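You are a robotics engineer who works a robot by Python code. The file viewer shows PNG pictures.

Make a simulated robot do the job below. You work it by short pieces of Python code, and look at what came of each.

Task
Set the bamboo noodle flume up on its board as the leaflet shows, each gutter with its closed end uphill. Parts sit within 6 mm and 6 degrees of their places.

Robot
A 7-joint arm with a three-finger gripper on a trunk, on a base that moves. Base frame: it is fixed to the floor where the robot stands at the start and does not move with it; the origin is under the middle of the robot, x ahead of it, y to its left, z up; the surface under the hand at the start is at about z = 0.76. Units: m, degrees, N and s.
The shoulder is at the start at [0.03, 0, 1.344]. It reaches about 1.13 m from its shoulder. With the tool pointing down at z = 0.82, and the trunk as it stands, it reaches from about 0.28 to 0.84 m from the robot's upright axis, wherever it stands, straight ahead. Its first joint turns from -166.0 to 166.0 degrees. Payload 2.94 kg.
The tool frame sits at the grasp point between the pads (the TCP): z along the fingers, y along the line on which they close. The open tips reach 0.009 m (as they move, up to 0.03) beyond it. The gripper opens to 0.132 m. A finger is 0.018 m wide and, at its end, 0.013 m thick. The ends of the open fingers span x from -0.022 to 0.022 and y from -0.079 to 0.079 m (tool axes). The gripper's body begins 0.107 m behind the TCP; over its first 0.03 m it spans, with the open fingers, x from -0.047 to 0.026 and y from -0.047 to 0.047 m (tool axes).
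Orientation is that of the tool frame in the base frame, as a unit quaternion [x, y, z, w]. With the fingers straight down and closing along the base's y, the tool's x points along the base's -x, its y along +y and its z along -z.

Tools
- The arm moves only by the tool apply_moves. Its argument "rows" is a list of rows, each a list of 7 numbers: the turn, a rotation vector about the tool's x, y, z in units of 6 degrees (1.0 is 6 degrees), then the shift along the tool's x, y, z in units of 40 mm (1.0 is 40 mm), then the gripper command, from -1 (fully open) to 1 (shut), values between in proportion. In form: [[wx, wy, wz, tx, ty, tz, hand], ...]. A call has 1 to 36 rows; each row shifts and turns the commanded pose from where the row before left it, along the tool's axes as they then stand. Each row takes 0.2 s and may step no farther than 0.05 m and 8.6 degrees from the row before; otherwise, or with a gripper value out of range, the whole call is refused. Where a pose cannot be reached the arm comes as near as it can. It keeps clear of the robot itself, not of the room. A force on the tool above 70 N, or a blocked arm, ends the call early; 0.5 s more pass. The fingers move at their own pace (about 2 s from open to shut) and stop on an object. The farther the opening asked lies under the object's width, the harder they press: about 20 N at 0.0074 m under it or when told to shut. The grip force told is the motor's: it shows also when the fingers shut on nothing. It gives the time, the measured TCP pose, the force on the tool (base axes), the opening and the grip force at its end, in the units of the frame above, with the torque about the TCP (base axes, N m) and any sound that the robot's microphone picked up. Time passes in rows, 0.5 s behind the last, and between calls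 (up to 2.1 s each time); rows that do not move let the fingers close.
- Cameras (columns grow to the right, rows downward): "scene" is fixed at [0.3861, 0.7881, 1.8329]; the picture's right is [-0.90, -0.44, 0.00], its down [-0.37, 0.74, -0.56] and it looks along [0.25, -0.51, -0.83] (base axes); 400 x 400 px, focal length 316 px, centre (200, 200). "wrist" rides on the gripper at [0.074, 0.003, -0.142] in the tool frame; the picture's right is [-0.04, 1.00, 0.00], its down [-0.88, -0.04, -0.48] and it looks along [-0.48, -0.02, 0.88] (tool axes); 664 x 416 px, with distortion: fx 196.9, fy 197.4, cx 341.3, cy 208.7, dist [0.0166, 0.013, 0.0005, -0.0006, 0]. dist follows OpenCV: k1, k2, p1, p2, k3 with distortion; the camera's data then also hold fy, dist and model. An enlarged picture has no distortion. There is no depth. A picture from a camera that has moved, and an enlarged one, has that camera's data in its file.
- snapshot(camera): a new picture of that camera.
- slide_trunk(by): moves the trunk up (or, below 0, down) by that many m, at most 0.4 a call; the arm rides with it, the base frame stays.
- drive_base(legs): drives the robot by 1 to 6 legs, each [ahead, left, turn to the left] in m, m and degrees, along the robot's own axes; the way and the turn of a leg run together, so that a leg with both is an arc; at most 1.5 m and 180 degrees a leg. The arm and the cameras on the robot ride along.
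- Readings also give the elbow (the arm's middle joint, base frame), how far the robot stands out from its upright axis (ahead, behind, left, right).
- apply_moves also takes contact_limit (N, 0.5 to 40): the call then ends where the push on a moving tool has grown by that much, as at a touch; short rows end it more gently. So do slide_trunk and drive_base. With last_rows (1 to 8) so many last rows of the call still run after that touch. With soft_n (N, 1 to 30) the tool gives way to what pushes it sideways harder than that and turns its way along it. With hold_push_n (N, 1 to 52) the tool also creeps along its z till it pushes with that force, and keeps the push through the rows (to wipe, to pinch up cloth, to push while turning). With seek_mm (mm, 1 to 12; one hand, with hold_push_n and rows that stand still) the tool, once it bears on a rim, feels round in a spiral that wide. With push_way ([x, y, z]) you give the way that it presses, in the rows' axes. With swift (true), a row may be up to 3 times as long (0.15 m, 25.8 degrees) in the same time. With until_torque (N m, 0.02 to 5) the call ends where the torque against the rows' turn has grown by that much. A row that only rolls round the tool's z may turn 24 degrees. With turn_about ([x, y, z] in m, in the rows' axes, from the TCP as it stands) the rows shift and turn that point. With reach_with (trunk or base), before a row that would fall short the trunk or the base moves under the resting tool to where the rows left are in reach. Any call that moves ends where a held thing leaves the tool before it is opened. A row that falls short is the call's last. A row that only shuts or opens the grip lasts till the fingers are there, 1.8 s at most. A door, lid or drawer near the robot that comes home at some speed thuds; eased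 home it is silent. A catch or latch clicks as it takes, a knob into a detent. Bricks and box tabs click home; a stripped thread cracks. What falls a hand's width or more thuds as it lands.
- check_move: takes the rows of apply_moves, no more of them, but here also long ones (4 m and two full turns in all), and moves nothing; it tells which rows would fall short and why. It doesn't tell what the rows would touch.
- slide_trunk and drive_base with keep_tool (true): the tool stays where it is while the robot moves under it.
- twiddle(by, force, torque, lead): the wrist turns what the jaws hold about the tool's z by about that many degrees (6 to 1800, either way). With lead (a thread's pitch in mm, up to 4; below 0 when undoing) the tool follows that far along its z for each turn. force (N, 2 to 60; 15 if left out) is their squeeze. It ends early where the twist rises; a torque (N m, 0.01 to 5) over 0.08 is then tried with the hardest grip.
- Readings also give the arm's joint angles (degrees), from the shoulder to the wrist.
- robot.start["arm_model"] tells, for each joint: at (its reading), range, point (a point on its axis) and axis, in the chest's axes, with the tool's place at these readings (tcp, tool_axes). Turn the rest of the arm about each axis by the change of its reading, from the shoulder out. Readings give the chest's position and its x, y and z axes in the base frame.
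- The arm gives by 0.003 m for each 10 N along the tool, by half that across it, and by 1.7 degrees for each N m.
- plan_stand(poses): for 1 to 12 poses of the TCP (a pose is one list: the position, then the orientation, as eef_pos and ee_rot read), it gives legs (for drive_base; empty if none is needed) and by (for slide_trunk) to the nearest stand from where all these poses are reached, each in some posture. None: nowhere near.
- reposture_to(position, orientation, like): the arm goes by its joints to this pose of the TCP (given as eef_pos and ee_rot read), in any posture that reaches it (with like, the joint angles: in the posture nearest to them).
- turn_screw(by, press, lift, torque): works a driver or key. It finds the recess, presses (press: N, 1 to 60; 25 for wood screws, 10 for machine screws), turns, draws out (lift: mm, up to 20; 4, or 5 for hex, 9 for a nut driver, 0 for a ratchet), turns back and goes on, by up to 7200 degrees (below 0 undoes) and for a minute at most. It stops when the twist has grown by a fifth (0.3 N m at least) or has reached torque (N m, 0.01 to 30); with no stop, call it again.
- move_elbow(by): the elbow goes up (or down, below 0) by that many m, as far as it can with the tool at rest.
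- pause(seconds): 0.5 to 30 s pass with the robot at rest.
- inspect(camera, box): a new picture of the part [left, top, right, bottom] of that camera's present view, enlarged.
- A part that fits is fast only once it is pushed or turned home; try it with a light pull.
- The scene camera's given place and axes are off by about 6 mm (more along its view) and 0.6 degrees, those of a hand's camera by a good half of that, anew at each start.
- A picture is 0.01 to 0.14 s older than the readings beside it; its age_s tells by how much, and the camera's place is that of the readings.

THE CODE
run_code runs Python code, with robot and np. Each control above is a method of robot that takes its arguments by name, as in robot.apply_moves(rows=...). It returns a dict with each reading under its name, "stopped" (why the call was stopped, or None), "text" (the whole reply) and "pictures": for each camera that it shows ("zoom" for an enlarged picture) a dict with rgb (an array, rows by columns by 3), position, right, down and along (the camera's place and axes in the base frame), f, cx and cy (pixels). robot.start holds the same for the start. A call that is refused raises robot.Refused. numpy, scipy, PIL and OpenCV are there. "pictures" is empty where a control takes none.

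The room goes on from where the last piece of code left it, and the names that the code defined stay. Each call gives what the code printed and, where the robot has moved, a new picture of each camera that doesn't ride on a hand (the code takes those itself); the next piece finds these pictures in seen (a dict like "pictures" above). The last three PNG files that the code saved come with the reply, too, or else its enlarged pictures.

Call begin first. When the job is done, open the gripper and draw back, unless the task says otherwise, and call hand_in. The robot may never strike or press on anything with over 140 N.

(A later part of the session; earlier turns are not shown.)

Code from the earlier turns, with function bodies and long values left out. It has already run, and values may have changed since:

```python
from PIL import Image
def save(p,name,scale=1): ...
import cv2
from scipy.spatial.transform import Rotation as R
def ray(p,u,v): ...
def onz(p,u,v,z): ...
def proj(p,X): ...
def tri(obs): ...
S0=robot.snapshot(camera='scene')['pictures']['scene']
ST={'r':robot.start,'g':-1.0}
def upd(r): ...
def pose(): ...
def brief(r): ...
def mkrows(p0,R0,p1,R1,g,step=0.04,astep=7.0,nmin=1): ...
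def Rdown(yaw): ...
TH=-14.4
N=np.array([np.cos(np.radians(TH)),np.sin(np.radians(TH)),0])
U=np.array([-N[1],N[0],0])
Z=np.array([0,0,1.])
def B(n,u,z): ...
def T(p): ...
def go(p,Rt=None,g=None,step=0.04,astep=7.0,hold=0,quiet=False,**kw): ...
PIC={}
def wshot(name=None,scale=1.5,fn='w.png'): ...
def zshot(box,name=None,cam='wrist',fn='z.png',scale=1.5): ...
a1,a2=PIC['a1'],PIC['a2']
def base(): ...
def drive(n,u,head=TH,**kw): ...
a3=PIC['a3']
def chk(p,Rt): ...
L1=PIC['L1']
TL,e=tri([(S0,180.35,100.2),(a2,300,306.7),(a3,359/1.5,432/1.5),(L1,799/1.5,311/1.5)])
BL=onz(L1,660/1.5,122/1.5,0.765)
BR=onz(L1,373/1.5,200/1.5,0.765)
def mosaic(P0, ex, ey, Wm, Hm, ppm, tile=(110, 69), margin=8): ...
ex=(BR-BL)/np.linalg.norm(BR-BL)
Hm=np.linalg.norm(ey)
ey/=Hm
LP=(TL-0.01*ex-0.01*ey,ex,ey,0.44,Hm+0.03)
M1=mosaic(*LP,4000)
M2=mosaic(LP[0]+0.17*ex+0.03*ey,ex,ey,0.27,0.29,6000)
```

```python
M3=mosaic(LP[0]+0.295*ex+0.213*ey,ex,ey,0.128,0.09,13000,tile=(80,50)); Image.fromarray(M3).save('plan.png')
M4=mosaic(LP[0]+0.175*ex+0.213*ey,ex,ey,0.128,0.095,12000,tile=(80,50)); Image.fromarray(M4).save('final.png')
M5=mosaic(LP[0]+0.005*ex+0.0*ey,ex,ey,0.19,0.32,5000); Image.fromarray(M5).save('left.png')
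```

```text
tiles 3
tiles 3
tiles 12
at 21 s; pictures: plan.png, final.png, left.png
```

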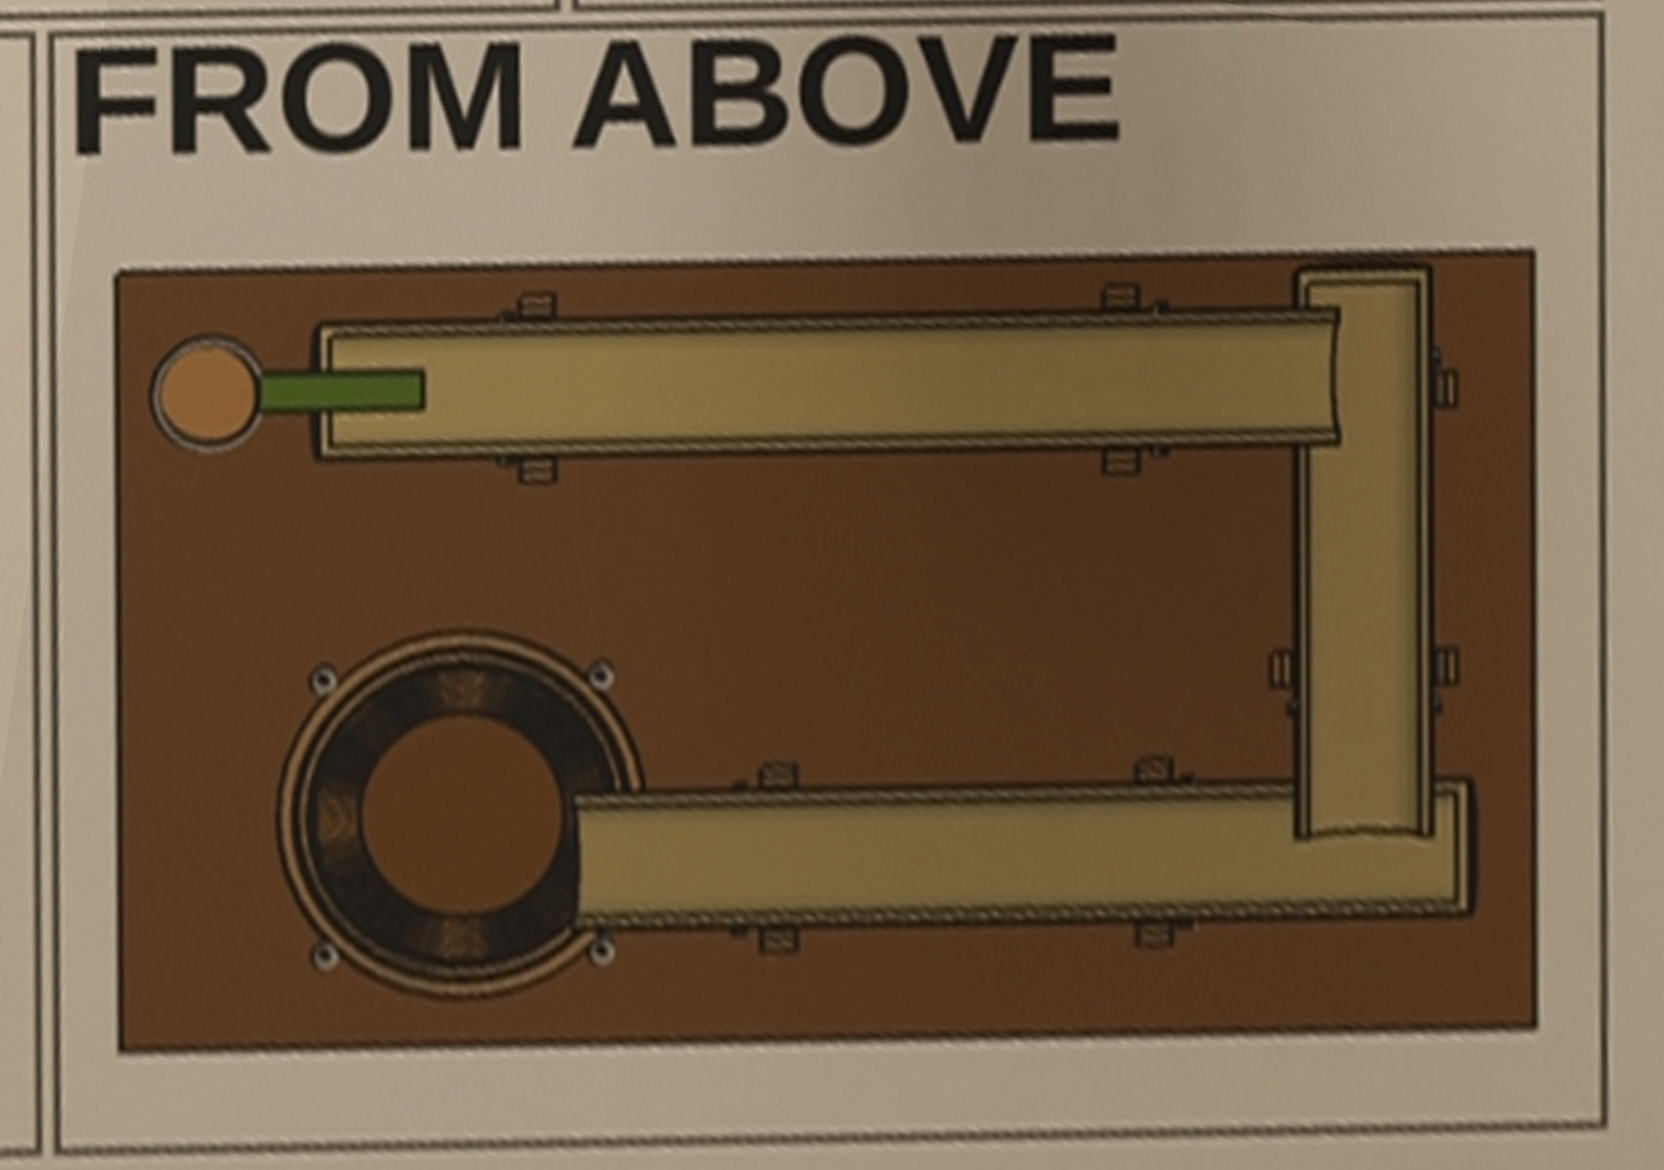

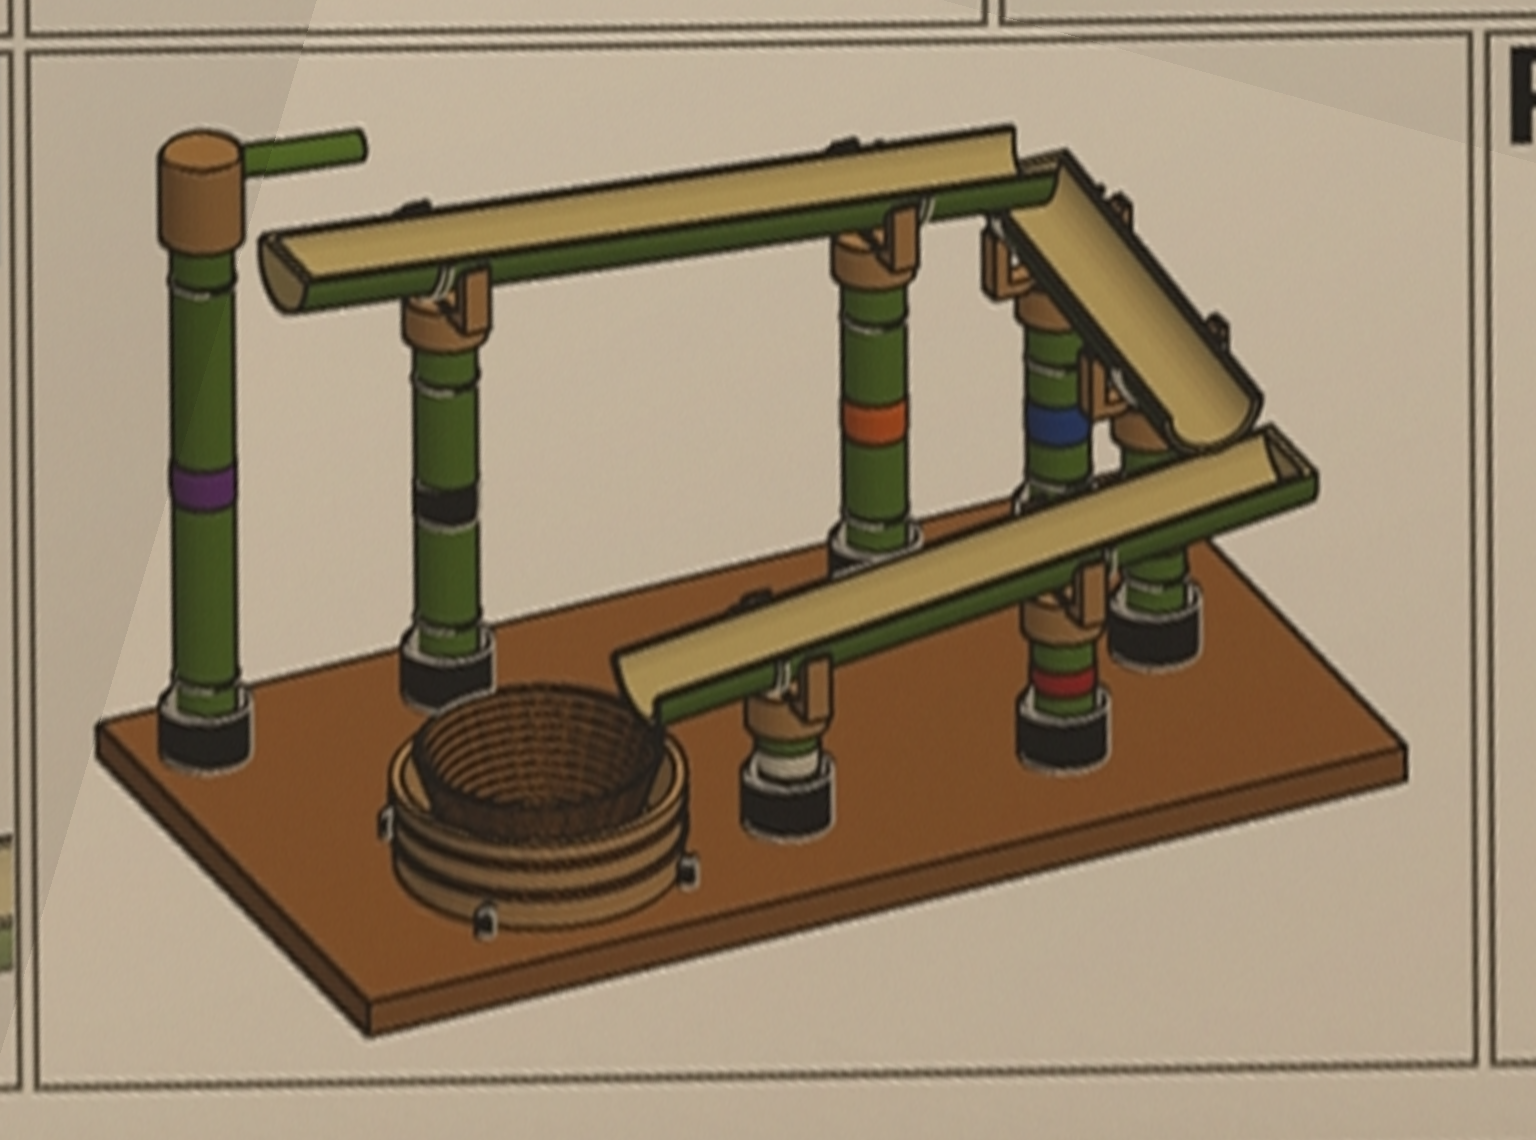

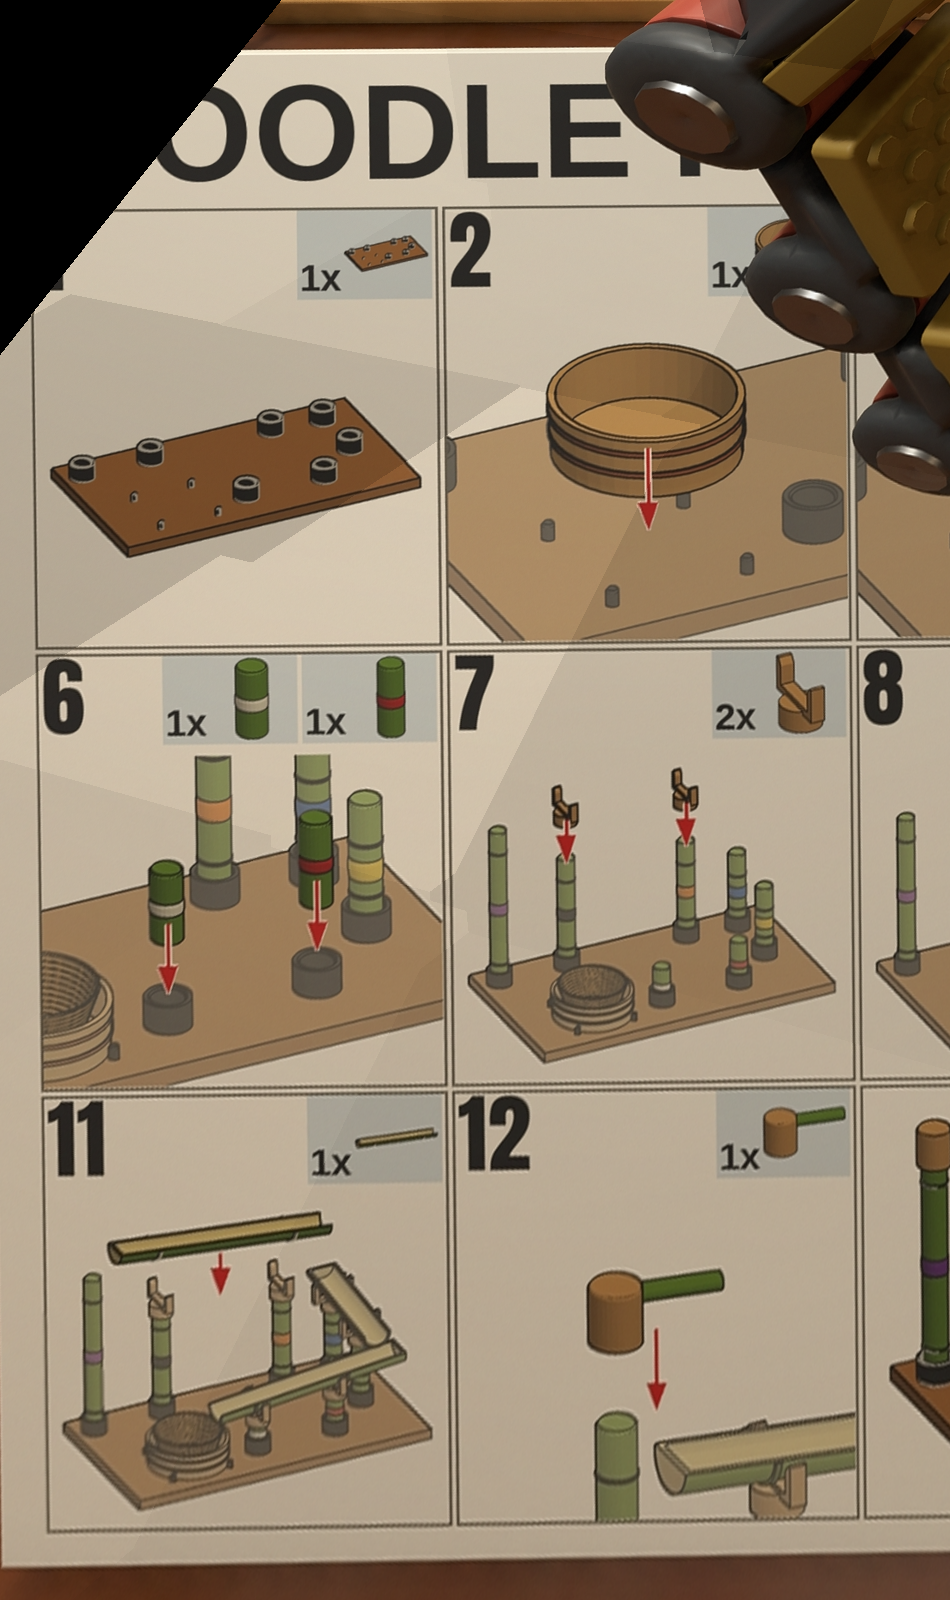

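```python
go(B(0.97,0.47,1.17),Rdown(TH+165))
go(B(0.70,0.55,1.17),Rdown(TH+165))
def full(name,nx=3,ny=3):
    # one snapshot plus zoom tiles, kept with the tool pose
    r=upd(robot.pause(seconds=0.5)); w=robot.snapshot(camera='wrist')['pictures']['wrist']
    V=dict(w=w,p=np.array(r['eef_pos']),R=R.from_quat(r['ee_rot']),tiles=[],base=r['robot x, y, heading'],J=r['joint angles'])
    PIC[name]=V; return V
def tiles(V,pts,half=(55,34)):
    uv=proj(V['w'],pts); out=[]
    for (u,v) in uv:
        if not(10<u<654 and 10<v<406): out.append(None); continue
        uu=int(np.clip(u-half[0],0,664-2*half[0]));vv=int(np.clip(v-half[1],0,416-2*half[1]))
        out.append(robot.inspect(camera='wrist',box=[uu,vv,uu+2*half[0],vv+2*half[1]])['pictures']['zoom'])
    V['tiles']=out; return out
go(B(0.68,0.55,1.08),Rdown(TH+165))
V=full('b1'); save(V['w'],'w.png',2)
print(V['p'],V['R'].as_quat()); 
Mt=V['R'].as_matrix(); w=V['w']; print(Mt.T@(w['position']-V['p']),Mt.T@w['right'],Mt.T@w['down'],Mt.T@w['along'])
```

```text
T [0.9681 0.4704 1.1689] err mm [-1.7  0.9 -1.1] deg 0.34 F [-0.1, 0.2, -0.6] Tq [0.0, -0.03, 0.04] w 0.1323 gf 0.0 stop None J [-7.3, 56.6, 7.4, 43.3, 0.2, 72.0, -157.5]
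T [0.6967 0.55   1.167 ] err mm [-3.2  0.9 -3. ] deg 0.65 F [0.2, 0.5, 0.2] Tq [0.0, 0.02, 0.0] w 0.1323 gf 0.2 stop None J [-19.2, 15.7, 27.4, 90.7, -0.4, 45.7, -144.7]
T [0.6858 0.5529 1.0797] err mm [ 6.4  1.4 -0.3] deg 0.16 F [0.0, -0.9, -0.7] Tq [-0.02, -0.04, 0.03] w 0.1323 gf 0.1 stop None J [-19.7, 20.6, 31.8, 90.7, 0.2, 36.7, -145.2]
[0.8014 0.3649 1.0798] [ 0.9675 -0.2529  0.      0.    ]
[ 0.0727  0.0039 -0.1421] [-0.0439  0.999  -0.0001] [-0.8779 -0.0386 -0.4775] [-0.4771 -0.021   0.8787]
at 28 s; pictures: scene, w.png
```

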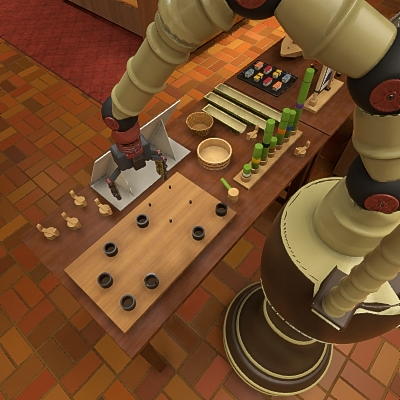

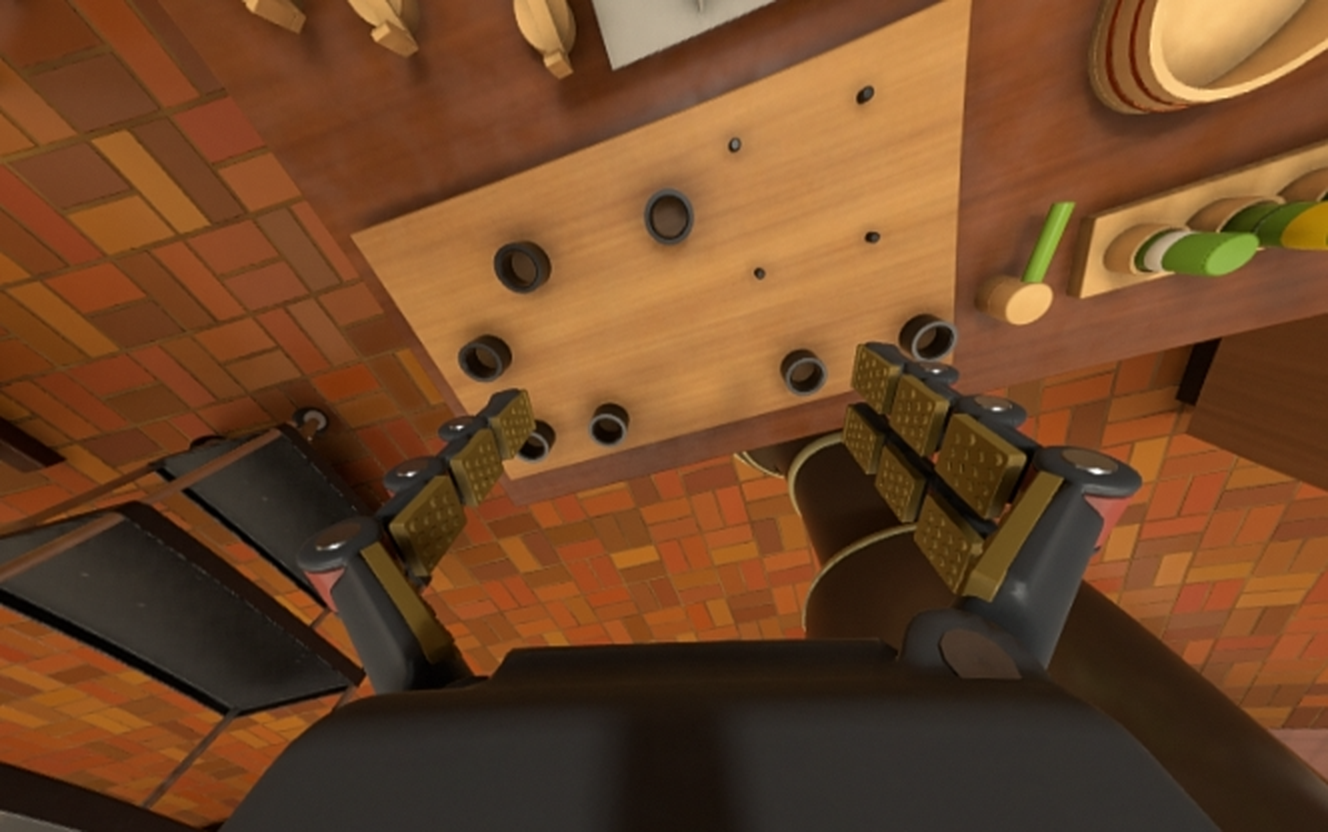

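```python
def cam_in_tool(V):
    Mt=V['R'].as_matrix(); w=V['w']; return Mt.T@(w['position']-V['p'])
for i in range(3):
    r=upd(robot.apply_moves(rows=[[0,0,0,0,0,0,-1]]*2)); w=robot.snapshot(camera='wrist')['pictures']['wrist']
    print(T(r['eef_pos']),r['ee_rot'],r['robot x, y, heading'],r['chest position'],R.from_quat(r['ee_rot']).inv().apply(w['position']-np.array(r['eef_pos'])), r['t'])
for d in [0.25,-0.25,0.025,0.025,-0.05]:
    r=upd(robot.apply_moves(rows=[[0,0,0,d,0,0,-1]])); w=robot.snapshot(camera='wrist')['pictures']['wrist']
    print(d,T(r['eef_pos']),r['ee_rot'],r['robot x, y, heading'],r['chest position'],R.from_quat(r['ee_rot']).inv().apply(w['position']-np.array(r['eef_pos'])), r['t'])
    r=upd(robot.pause(seconds=1)); print('   ',T(r['eef_pos']),r['ee_rot'])
```

```text
[0.6855 0.5526 1.0798] [0.968, -0.253, 0.0, 0.0] [0.2068, 0.3142, -13.9] [0.2141, 0.3163, 1.3431] [ 0.0726  0.0039 -0.1422] 28.8
[0.6852 0.554  1.0796] [0.968, -0.253, 0.0, 0.0] [0.2068, 0.3142, -13.9] [0.214, 0.3163, 1.3431] [ 0.0731  0.0053 -0.1424] 29.3
[0.6852 0.554  1.0797] [0.968, -0.253, 0.0, 0.0] [0.2068, 0.3142, -13.9] [0.214, 0.3163, 1.3431] [ 0.0731  0.0053 -0.1424] 29.8
0.25 [0.6936 0.5492 1.078 ] [0.968, -0.253, -0.001, 0.0] [0.2068, 0.3142, -13.9] [0.2143, 0.3162, 1.3431] [ 0.073   0.0027 -0.1428] 30.6
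    [0.6936 0.5491 1.078 ] [0.968, -0.253, 0.0, 0.0]
-0.25 [0.6843 0.5528 1.0795] [0.968, -0.253, 0.0, 0.0] [0.2068, 0.3142, -13.9] [0.2136, 0.3165, 1.3431] [ 0.0734  0.0051 -0.1419] 32.4
    [0.6847 0.5527 1.0795] [0.968, -0.253, 0.0, 0.0]
0.025 [0.6834 0.5518 1.0784] [0.968, -0.253, 0.0, 0.0] [0.2068, 0.3142, -13.9] [0.214, 0.3163, 1.3431] [ 0.0742  0.004  -0.1436] 33.7
    [0.6834 0.5518 1.0784] [0.968, -0.253, 0.0, 0.0]
0.025 [0.686 0.551 1.08 ] [0.968, -0.253, 0.0, 0.0] [0.2068, 0.3142, -13.9] [0.2141, 0.3162, 1.3431] [ 0.0734  0.0024 -0.1417] 35.4
    [0.6859 0.5511 1.0799] [0.968, -0.253, 0.0, 0.0]
-0.05 [0.685  0.5522 1.0802] [0.968, -0.253, 0.0, 0.0] [0.2068, 0.3142, -13.9] [0.2139, 0.3162, 1.3431] [ 0.0721  0.0052 -0.1414] 36.8
    [0.6854 0.5524 1.0802] [0.968, -0.253, 0.0, 0.0]
at 38 s; pictures: scene
```

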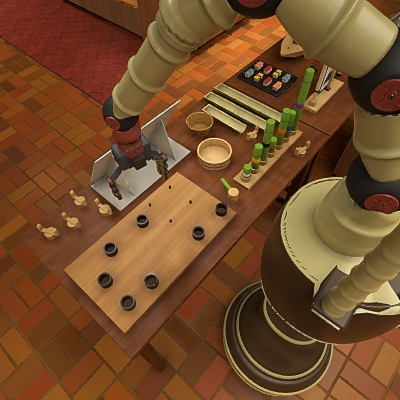

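```python
np.set_printoptions(precision=5)
for d in [0,0.025,0.025,0.025,0.025,-0.025,-0.025,-0.025,-0.025,0.25,-0.25]:
    r=upd(robot.apply_moves(rows=[[0,0,0,d,0,0,-1]])); w=robot.snapshot(camera='wrist')['pictures']['wrist']
    print(d,T(r['eef_pos']),T(w['position']),w['right'],w['along'],r['joint angles'])
print(repr(w['position']),repr(w['right']), r['ee_rot'])
```

```text
0 [0.68536 0.5524  1.0802 ] [0.75366 0.52884 1.2216 ] [-0.5257 -0.8507  0.0001] [-0.4063  0.251  -0.8786] [-19.6, 20.3, 31.9, 91.0, 0.2, 36.6, -145.3]
0.025 [0.68501 0.54973 1.0796 ] [0.75531 0.52885 1.2226 ] [-0.5277 -0.8494 -0.001 ] [-0.4055  0.253  -0.8784] [-19.5, 20.4, 31.9, 90.9, 0.2, 36.6, -145.4]
0.025 [0.68638 0.55204 1.0788 ] [0.75675 0.52767 1.2232 ] [-0.5259 -0.8505 -0.0001] [-0.4074  0.252  -0.8778] [-19.4, 20.5, 31.8, 90.8, 0.2, 36.7, -145.5]
0.025 [0.68589 0.55191 1.0791 ] [0.75593 0.52643 1.2221 ] [-0.5269 -0.8499 -0.0004] [-0.406   0.2521 -0.8784] [-19.4, 20.4, 31.9, 90.8, 0.2, 36.7, -145.4]
0.025 [0.68736 0.55064 1.0799 ] [0.75607 0.5275  1.2212 ] [-0.526  -0.8505 -0.0003] [-0.4048  0.2506 -0.8794] [-19.3, 20.5, 31.8, 90.7, 0.2, 36.8, -145.5]
-0.025 [0.68726 0.55061 1.0798 ] [0.756   0.52738 1.2211 ] [-0.5261 -0.8504 -0.0002] [-0.4049  0.2507 -0.8793] [-19.3, 20.5, 31.8, 90.7, 0.2, 36.8, -145.5]
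-0.025 [0.68488 0.55103 1.0809 ] [0.75507 0.52776 1.2226 ] [-0.527  -0.8498  0.0005] [-0.4059  0.2512 -0.8787] [-19.5, 20.4, 31.8, 90.9, 0.2, 36.7, -145.4]
-0.025 [0.68452 0.55084 1.081  ] [0.75483 0.52749 1.2227 ] [-0.527  -0.8499  0.0004] [-0.4061  0.2513 -0.8786] [-19.5, 20.3, 31.9, 91.0, 0.2, 36.7, -145.4]
-0.025 [0.68474 0.55079 1.0811 ] [0.75251 0.52731 1.2227 ] [-0.5282 -0.8492  0.0009] [-0.4061  0.2517 -0.8785] [-19.5, 20.1, 32.0, 91.2, 0.2, 36.5, -145.3]
0.25 [0.69295 0.54856 1.0805 ] [0.76392 0.52508 1.2215 ] [-0.5262 -0.8504  0.0001] [-0.4071  0.2518 -0.8781] [-18.9, 21.1, 31.5, 90.0, 0.2, 37.2, -146.0]
-0.25 [0.68419 0.54972 1.08   ] [0.7544  0.52635 1.2203 ] [-0.527  -0.8499  0.0014] [-0.4076  0.2513 -0.8779] [-19.4, 20.2, 32.0, 91.1, 0.2, 36.5, -145.4]
array([0.8616, 0.3222, 1.2203]) array([-0.527 , -0.8499,  0.0014]) [0.968, -0.253, 0.0, 0.0]
at 44 s; pictures: scene
```

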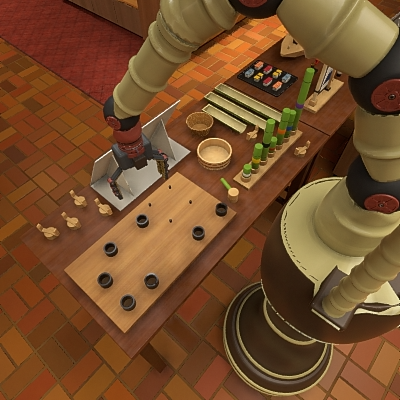

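```python
np.set_printoptions(precision=4)
w=PIC['b1']['w']
F0={k:onz(w,u/2,v/2,0.80) for k,(u,v) in dict(white=(669,216),red=(520,268),yellow=(483,359),blue=(535,440),orange=(608,425),black=(803,373),purple=(932,339)).items()}
F0.update({k:onz(w,u/2,v/2,0.785) for k,(u,v) in dict(p1=(866,93),p2=(735,145),p3=(873,237),p4=(759,273)).items()})
for k in F0: print(k,T(F0[k]))
def Rtool(yaw,tx=0,ty=0):  # yaw relative to the table; tilts about the tool's axes
    return Rdown(TH+yaw)*R.from_euler('xy',[tx,ty],degrees=True)
names=list(F0)
views=[(0.70,0.55,1.08,165,0,0),(0.68,0.45,0.98,140,0,0),(0.66,0.66,0.98,120,0,0),(0.64,0.50,1.02,90,0,0),(0.62,0.62,1.0,45,0,0),(0.60,0.55,1.08,0,0,0),(0.58,0.45,0.97,0,0,15),(0.58,0.70,0.97,-20,0,0),(0.64,0.62,1.02,-90,0,0),(0.62,0.5,0.98,-60,0,0),(0.66,0.6,1.05,-130,0,0),(0.62,0.55,1.1,-45,0,20)]
for i,(n,u,z,yw,tx,ty) in enumerate(views):
    go(B(n,u,z),Rtool(yw,tx,ty),quiet=True); V=full('c%d'%i); tiles(V,[F0[k] for k in names]); print(i,T(V['p']),V['J'],sum(t is not None for t in V['tiles']))
def sheet(ims,cols,fn,size=(332,208)):
    rows=(len(ims)+cols-1)//cols; S=Image.new('RGB',(cols*size[0],rows*size[1]))
    for i,im in enumerate(ims):
        if im is not None: S.paste(Image.fromarray(im).resize(size,Image.LANCZOS),((i%cols)*size[0],(i//cols)*size[1]))
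    S.save(fn)
sheet([PIC['c%d'%i]['w']['rgb'] for i in range(12)],3,'s1.png',(498,312))
sheet([t['rgb'] if t else None for t in PIC['c3']['tiles']],4,'s2.png')
```

```text
white [0.7474 0.5461 0.8   ]
red [0.7477 0.7038 0.8   ]
yellow [0.674  0.7902 0.8   ]
blue [0.5607 0.7851 0.8   ]
orange [0.5533 0.6896 0.8   ]
black [0.5498 0.4497 0.8   ]
purple [0.5473 0.3098 0.8   ]
p1 [0.7832 0.356  0.785 ]
p2 [0.7829 0.4713 0.785 ]
p3 [0.6673 0.3571 0.785 ]
p4 [0.6686 0.4731 0.785 ]
0 [0.7004 0.5508 1.0797] [-19.0, 22.0, 31.2, 88.8, 0.2, 37.7, -145.9] 11
1 [0.6807 0.4482 0.9798] [-9.2, 26.9, 37.4, 91.1, 0.8, 24.4, -131.1] 11
2 [0.6617 0.6687 0.9795] [-31.0, 33.2, 33.8, 82.4, -0.1, 30.2, -88.8] 6
3 [0.6367 0.4941 1.0185] [-15.4, 19.3, 38.3, 97.5, 0.1, 24.6, -74.1] 10
4 [0.6196 0.6205 1.0021] [-29.0, 23.7, 37.1, 92.1, 0.1, 26.9, -15.7] 10
5 [0.6007 0.5502 1.0788] [-22.8, 11.0, 36.2, 102.2, 0.3, 30.0, 23.2] 11
6 [0.5847 0.448  0.9686] [-10.0, 26.1, 38.9, 94.3, 4.5, 35.4, 6.5] 11
7 [0.5749 0.7026 0.9749] [-38.8, 27.6, 36.8, 90.2, 0.6, 25.0, 58.4] 11
8 [0.6384 0.6177 1.0177] [-27.7, 24.1, 35.0, 91.2, 0.2, 29.5, 118.0] 11
9 [0.6202 0.5014 0.9777] [-16.7, 21.6, 40.3, 97.6, -0.1, 19.9, 77.3] 8
10 [0.6586 0.5989 1.0517] [-25.0, 22.0, 33.3, 91.0, 0.1, 33.3, 155.5] 11
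11 [0.6222 0.5485 1.0989] [-12.9, 15.8, 37.1, 90.5, 22.4, 49.7, 41.6] 11
at 76 s; pictures: scene, s1.png, s2.png
```

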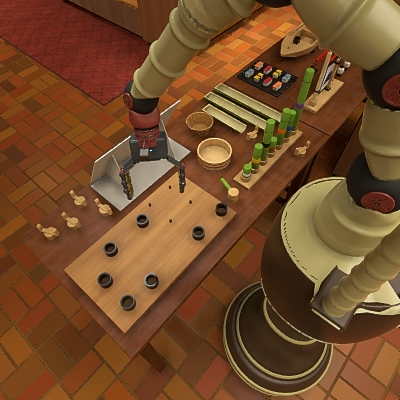

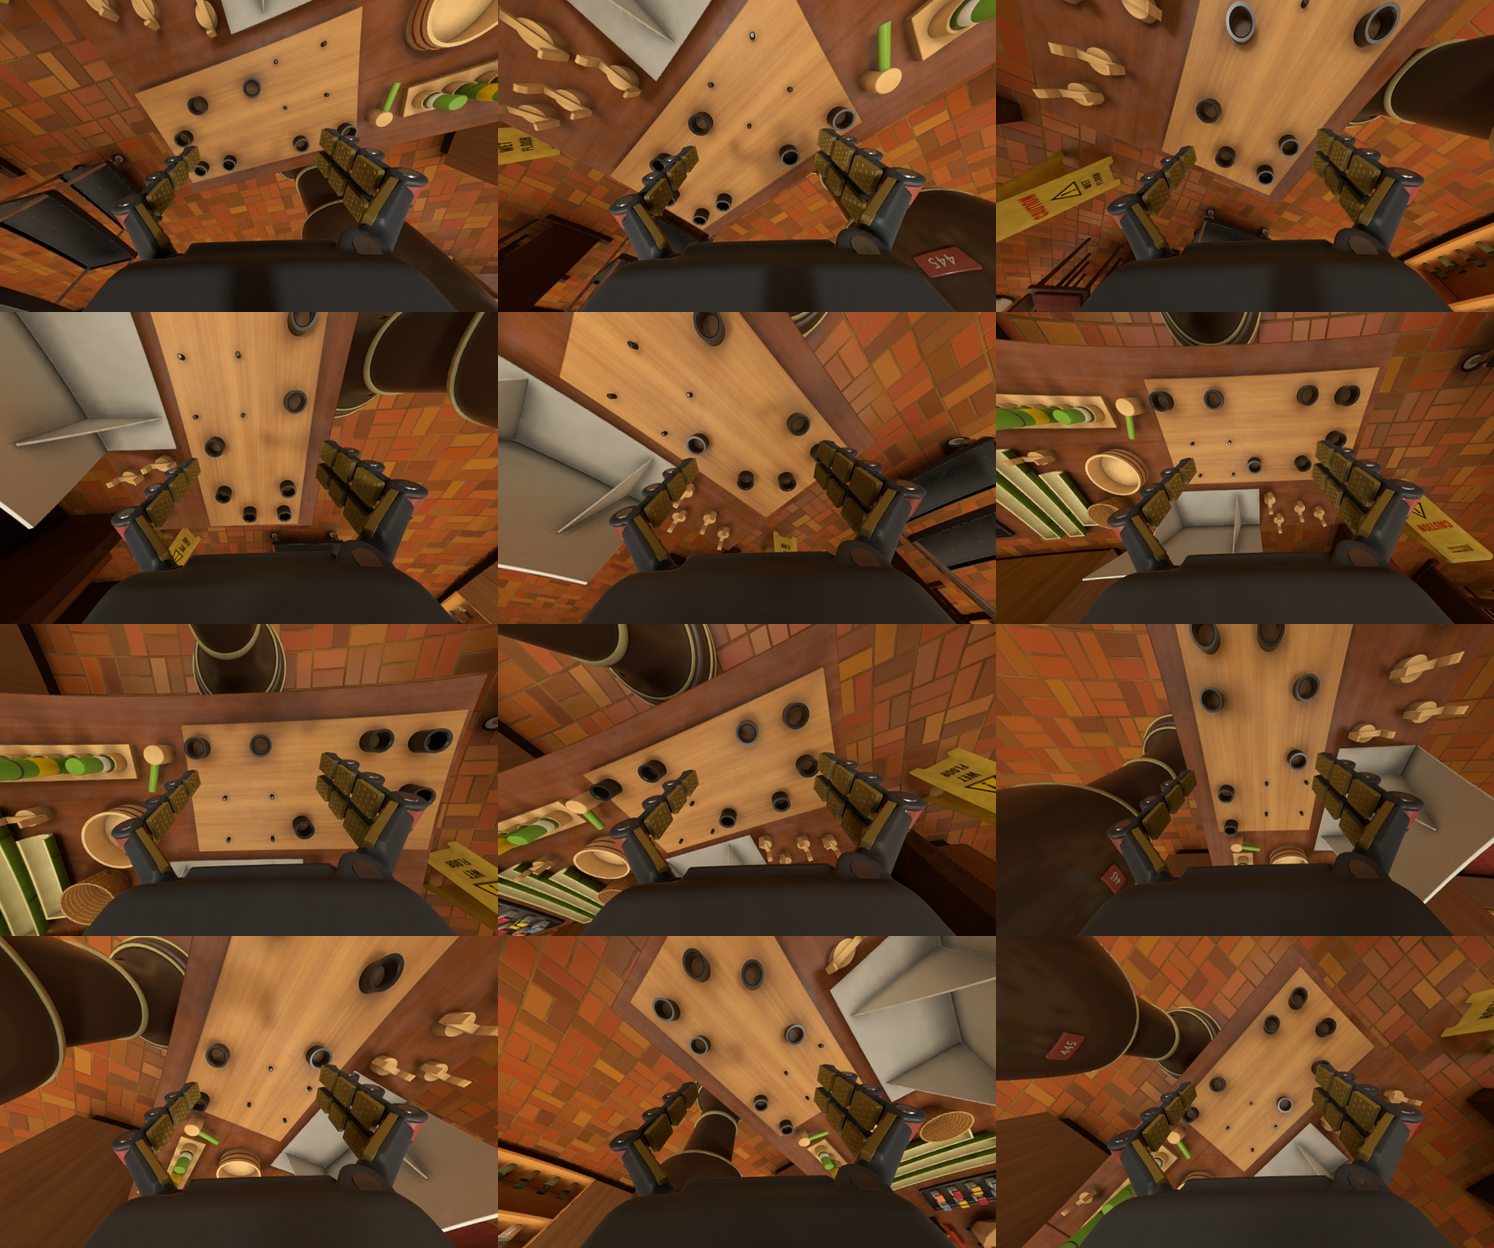

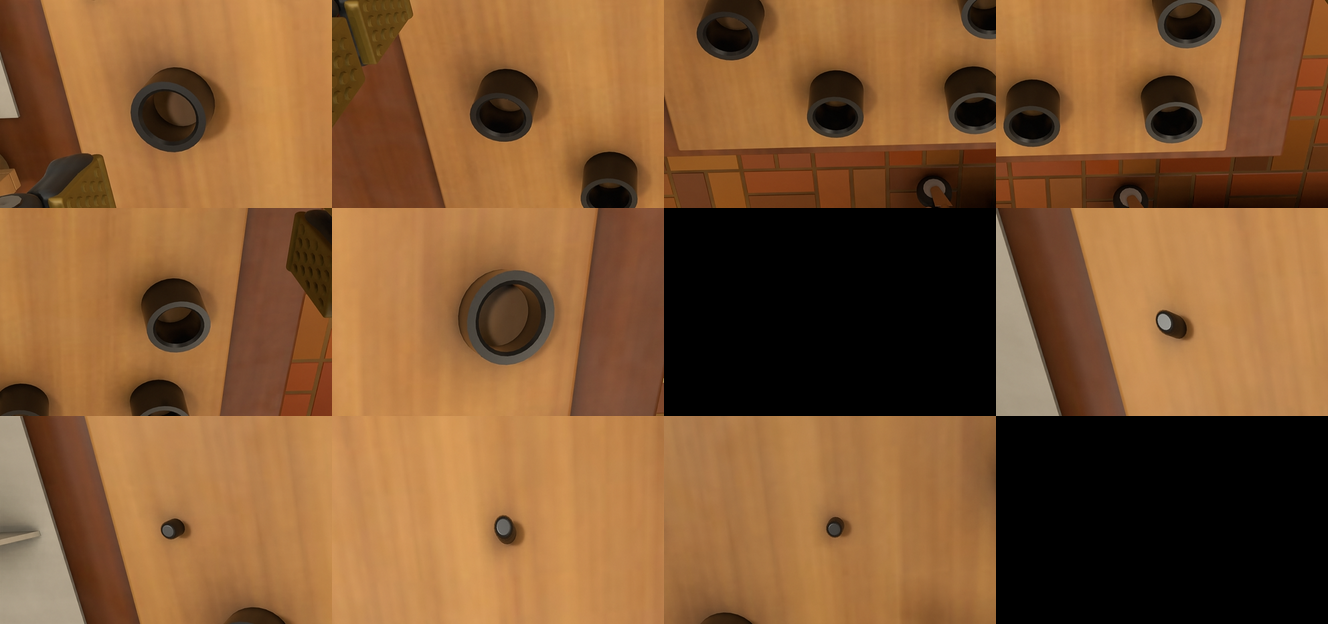

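```python
from scipy.optimize import least_squares
def rimpts(t,X,rad):
    im=cv2.GaussianBlur(t['rgb'].astype(np.float32),(0,0),1.0)
    m=((im[...,2]>0.62*im[...,0])&(im[...,2]>22)).astype(np.uint8)
    c=proj(t,X)[0]; rp=rad*t['f']/((X-t['position'])@t['along'])
    n,lab,st,cen=cv2.connectedComponentsWithStats(m); best=None
    for i in range(1,n):
        if st[i,4]<20: continue
        ys,xs=np.nonzero(lab==i); h=cv2.convexHull(np.c_[xs,ys].astype(np.int32)); A=cv2.contourArea(h)
        if len(h)<8: continue
        el=cv2.fitEllipse(h); Ae=np.pi*el[1][0]*el[1][1]/4
        if np.hypot(*(np.array(el[0])-c))>max(rp*0.9,45) or not(0.3<A/(np.pi*rp*rp)<1.8) or abs(A/Ae-1)>0.05: continue
        if xs.min()==0 or ys.min()==0 or xs.max()==m.shape[1]-1 or ys.max()==m.shape[0]-1: continue
        if best is None or A>best[0]: best=(A,el,h)
    if best is None: return None
    (cx,cy),(a,b),an=best[1]; th=np.linspace(0,2*np.pi,12,endpoint=False);an=np.radians(an)
    x=a/2*np.cos(th);y=b/2*np.sin(th)
    return np.c_[cx+x*np.cos(an)-y*np.sin(an)+.5,cy+x*np.sin(an)+y*np.cos(an)+.5]
OBS=[]
for i in range(12):
    V=PIC['c%d'%i]
    for j,k in enumerate(names):
        t=V['tiles'][j]
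        if t is None: continue
        q=rimpts(t,F0[k],0.021 if j<7 else 0.0035)
        if q is not None: OBS.append((i,j,np.c_[(q[:,0]-t['cx'])/t['f'],(q[:,1]-t['cy'])/t['f'],np.ones(len(q))]))
print(len(OBS))
def camM(w):
    M=np.array([w['right'],w['down'],w['along']]).T; return R.from_matrix(M)
CT=np.mean([cam_in_tool(PIC['c%d'%i]) for i in range(12)],0); CR=R.concatenate([PIC['c%d'%i]['R'].inv()*camM(PIC['c%d'%i]['w']) for i in range(12)]).mean()
print(CT,CR.as_matrix().T)
def avgcam(V):
    Rc=R.concatenate([camM(V['w']),V['R']*CR]).mean(); 
    return (V['w']['position']+V['p']+V['R'].apply(CT))/2,Rc
AC=[avgcam(PIC['c%d'%i]) for i in range(12)]
def res(x,verbose=False):
    dt,dr=x[:3],x[3:6]; XY=x[6:28].reshape(11,2); zs,zp,rs,rp=x[28:32]; E=x[32:].reshape(12,6); out=[]
    for i,j,d in OBS:
        o,Rc=AC[i]; o=o+Rc.apply(dt)+E[i,:3]; Rr=R.from_rotvec(E[i,3:])*Rc*R.from_rotvec(dr)
        D=Rr.apply(d); z=zs if j<7 else zp
        P=o+D*((z-o[2])/D[:,2])[:,None]
        e=np.linalg.norm(P[:,:2]-XY[j],axis=1)-(rs if j<7 else rp); out.append(e/0.0005)
        if verbose and np.abs(e).max()>0.0008: print('obs',i,names[j],np.abs(e).max())
    out.append((E[:,:3]/0.0006).ravel());out.append((E[:,3:]/0.0012).ravel());out.append(dt/0.004);out.append(dr/0.008)
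    return np.concatenate(out)
x0=np.r_[np.zeros(6),np.array([F0[k][:2] for k in names]).ravel(),0.80,0.785,0.021,0.0035,np.zeros(72)]
s=least_squares(res,x0,loss='soft_l1',x_scale=0.001); x=s.x; res(x,True)
print('dt',x[:3]*1000,'dr',np.degrees(x[3:6]),x[28:32]); print(np.round(x[32:].reshape(12,6)*1000,1))
cov=np.linalg.inv(s.jac.T@s.jac); print('sd',np.sqrt(np.diag(cov))[[0,1,2,3,4,5,6,7,28]]*1000)
SK={k:np.r_[x[6+2*j:8+2*j],x[28] if j<7 else x[29]] for j,k in enumerate(names)}
for k in SK: print(k,T(SK[k]))
```

```text
99
[ 0.074   0.0034 -0.1421] [[-0.044   0.999   0.0001]
 [-0.8786 -0.0387 -0.4759]
 [-0.4754 -0.0211  0.8795]]
obs 3 yellow 0.0008675224252730034
obs 4 yellow 0.0008065980127933657
dt [-2.3879 -0.5626  2.1321] dr [-0.1402 -0.1383  0.1674] [0.8121 0.7955 0.0227 0.0036]
[[-0.4 -0.4 -0.1 -0.2  0.1 -0.1]
 [ 0.1 -0.1 -0.  -0.7 -0.8 -0.2]
 [-0.  -0.2 -0.2  1.2 -0.7 -0.2]
 [ 0.3  0.3 -0.3  0.3 -1.  -0.2]
 [ 0.3 -0.2  0.   0.5 -0.5 -0.4]
 [-0.  -0.1 -0.   0.9  0.3 -0.6]
 [ 0.2  0.3 -0.   0.1 -0.2  0.7]
 [-0.4 -0.   0.3  0.2 -0.4 -0.3]
 [-0.2 -0.1 -0.3  0.2 -0.1  1.6]
 [ 0.   0.  -0.2  0.2  0.1 -0.5]
 [-0.   0.1  0.5 -0.1  0.1  0. ]
 [ 0.1  0.3  0.4  0.6 -0.2  0.6]]
sd [0.3673 0.9081 1.8003 0.5553 1.2535 2.247  0.3632 0.3698 2.0291]
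white [0.7469 0.5493 0.8121]
red [0.7485 0.7035 0.8121]
yellow [0.6748 0.7906 0.8121]
blue [0.5605 0.7918 0.8121]
orange [0.5534 0.6924 0.8121]
black [0.5509 0.4538 0.8121]
purple [0.5494 0.3189 0.8121]
p1 [0.7815 0.3629 0.7955]
p2 [0.7827 0.476  0.7955]
p3 [0.6683 0.3641 0.7955]
p4 [0.6695 0.4772 0.7955]
at 76 s; pictures: none, as the robot has not moved
```

```python
from PIL import ImageDraw
DT,DR=x[:3].copy(),x[3:6].copy()
def view(name=None,wait=0.5):
    r=upd(robot.pause(seconds=wait)); w=robot.snapshot(camera='wrist')['pictures']['wrist']
    V=dict(w=w,p=np.array(r['eef_pos']),R=R.from_quat(r['ee_rot']),F=np.array(r['contact_force']),Tq=np.array(r['torque']),gw=r['grip_width'],tiles=[])
    o,Rc=avgcam(V); V['Rt']=Rc*CR.inv(); V['pt']=o-V['Rt'].apply(CT)
    V['o']=o+Rc.apply(DT); V['Rc']=Rc*R.from_rotvec(DR); V['w']=fixp(V,w)
    if name: PIC[name]=V
    ST['V']=V
    return V
def fixp(V,p):
    p=dict(p);M=V['Rc'].as_matrix();p['position']=V['o'];p['right'],p['down'],p['along']=M.T; return p
def zoom(V,box):
    p=fixp(V,robot.inspect(camera='wrist',box=[int(b) for b in box])['pictures']['zoom']); V['tiles'].append(p); return p
def zoomat(V,X,hw=55):
    u,v=proj(V['w'],X)[0]; hh=int(hw*416/664)
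    uu=int(np.clip(u-hw,0,664-2*hw));vv=int(np.clip(v-hh,0,416-2*hh)); return zoom(V,[uu,vv,uu+2*hw,vv+2*hh])
def warp(V,X,take=True,tile=(140,87)):
    # sample the view at the 3D points X (H,W,3), from enlarged tiles
    w=V['w'];H,W=X.shape[:2]; uv=proj(w,X[::12,::12].reshape(-1,3))
    if take:
        u0,v0=np.maximum(uv.min(0)-3,0);u1,v1=np.minimum(uv.max(0)+3,[664,416])
        for v in np.arange(v0,v1,tile[1]-4):
            for u in np.arange(u0,u1,tile[0]-4):
                uu=min(u,664-tile[0]);vv=min(v,416-tile[1])
                if((uv[:,0]>uu)&(uv[:,0]<uu+tile[0])&(uv[:,1]>vv)&(uv[:,1]<vv+tile[1])).any(): zoom(V,[uu,vv,int(uu)+tile[0],int(vv)+tile[1]])
    out=np.zeros((H,W,3),np.uint8);best=np.full((H,W),-1e9)
    for p in V['tiles']:
        c=(X-p['position'])@np.array([p['right'],p['down'],p['along']]).T
        mx=(c[...,0]/c[...,2]*p['f']+p['cx']-.5).astype(np.float32);my=(c[...,1]/c[...,2]*p['f']+p['cy']-.5).astype(np.float32)
        h_,w_=p['rgb'].shape[:2]; sc=np.minimum(np.minimum(mx,w_-1-mx),np.minimum(my,h_-1-my))
        m=(sc>0)&(sc>best)&(c[...,2]>0); im=cv2.remap(p['rgb'],mx,my,cv2.INTER_CUBIC); out[m]=im[m];best[m]=sc[m]
    return out
def ortho(V,n0,n1,u0,u1,z,ppm=3000,take=True,grid=0.02,fn=None,circ=()):
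    # picture as the robot sees it: up = +n, right = -u
    H,W=int(round((n1-n0)*ppm)),int(round((u1-u0)*ppm))
    gu,gn=np.meshgrid(u1-(np.arange(W)+.5)/ppm,n1-(np.arange(H)+.5)/ppm)
    out=warp(V,gn[...,None]*N+gu[...,None]*U+z*Z,take)
    im=Image.fromarray(out);d=ImageDraw.Draw(im)
    if grid:
        ns=np.arange(np.ceil(n0/grid),np.floor(n1/grid)+1)*grid;us=np.arange(np.ceil(u0/grid),np.floor(u1/grid)+1)*grid
        for n in ns:
            d.text((2,(n1-n)*ppm-5),'%.2f'%n,fill=(0,255,255))
            for u in us: X_,Y_=(u1-u)*ppm,(n1-n)*ppm; d.line([X_-3,Y_,X_+3,Y_],fill=(0,255,255));d.line([X_,Y_-3,X_,Y_+3],fill=(0,255,255))
        for u in us: d.text(((u1-u)*ppm-12,2),'%.2f'%u,fill=(0,255,255))
    for n,u,r_ in circ: d.ellipse([(u1-u-r_)*ppm,(n1-n-r_)*ppm,(u1-u+r_)*ppm,(n1-n+r_)*ppm],outline=(255,0,255))
    if fn: im.save(fn)
    return np.array(im)
# commanded pose, kept by me
CP={}
def sync():
    V=view(); CP['p'],CP['R']=V['pt'],V['Rt']
def mv(p=None,Rt=None,g=None,step=0.04,astep=7.0,hold=0,quiet=False,**kw):
    if p is None: p=CP['p']
    if Rt is None: Rt=CP['R']
    if g is None: g=ST['g']
    ST['g']=g; p=np.array(p,float)
    rows=mkrows(CP['p'],CP['R'],p,Rt,g,step,astep)+[[0,0,0,0,0,0,float(g)]]*hold
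    for i in range(0,len(rows),36):
        r=upd(robot.apply_moves(rows=rows[i:i+36],**kw))
        if r['stopped']: break
    p1,R1=pose(); CP['p'],CP['R']=p,Rt
    if not quiet or r['stopped']:
        print('T',T(p1),'err',np.round(T(p1-p)*1000,1),'deg',np.round(T(np.degrees((R1*Rt.inv()).as_rotvec())),2),'F',np.round(T(r['contact_force']),1),'w',r['grip_width'],'gf',r['grasp_force'],'stop',r['stopped'],'J',np.round(r['joint angles']).astype(int))
    for l in r['text'].split('\n'):
        if any(k in l.lower() for k in('sound','short','heard','click','thud')): print('  >>',l)
    if r['stopped']: CP['p'],CP['R']=p1,R1
    return r
sync()
mv(B(0.62,0.45,1.15),Rtool(0))
mv(B(0.66,0.2,1.15),Rtool(0))
mv(B(0.78,0.05,1.17),Rtool(0))
V=view('t1'); save(V['w'],'w.png',2)
ortho(V,0.42,1.08,-0.35,0.32,0.76,2000,fn='o.png',grid=0.05)
```

```text
T [0.619  0.4502 1.1498] err [-1.   0.2 -0.2] deg [0.33 0.16 0.04] F [ 0.   0.2 -0.4] w 0.1323 gf 0.0 stop None J [-11   1  39 101   1  39  11]
T [0.6589 0.2035 1.1491] err [-1.1  3.5 -0.9] deg [0.23 0.03 0.04] F [-0.7 -0.3 -0.4] w 0.1323 gf 0.1 stop None J [ 17   8  37  94   0  42 -17]
T [0.7798 0.0514 1.1652] err [-0.2  1.4 -4.8] deg [0.23 0.03 0.04] F [0.3 0.5 0.3] w 0.1323 gf 0.0 stop None J [ 26  30  26  67   0  57 -26]
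at 83 s; pictures: scene, w.png, o.png
```

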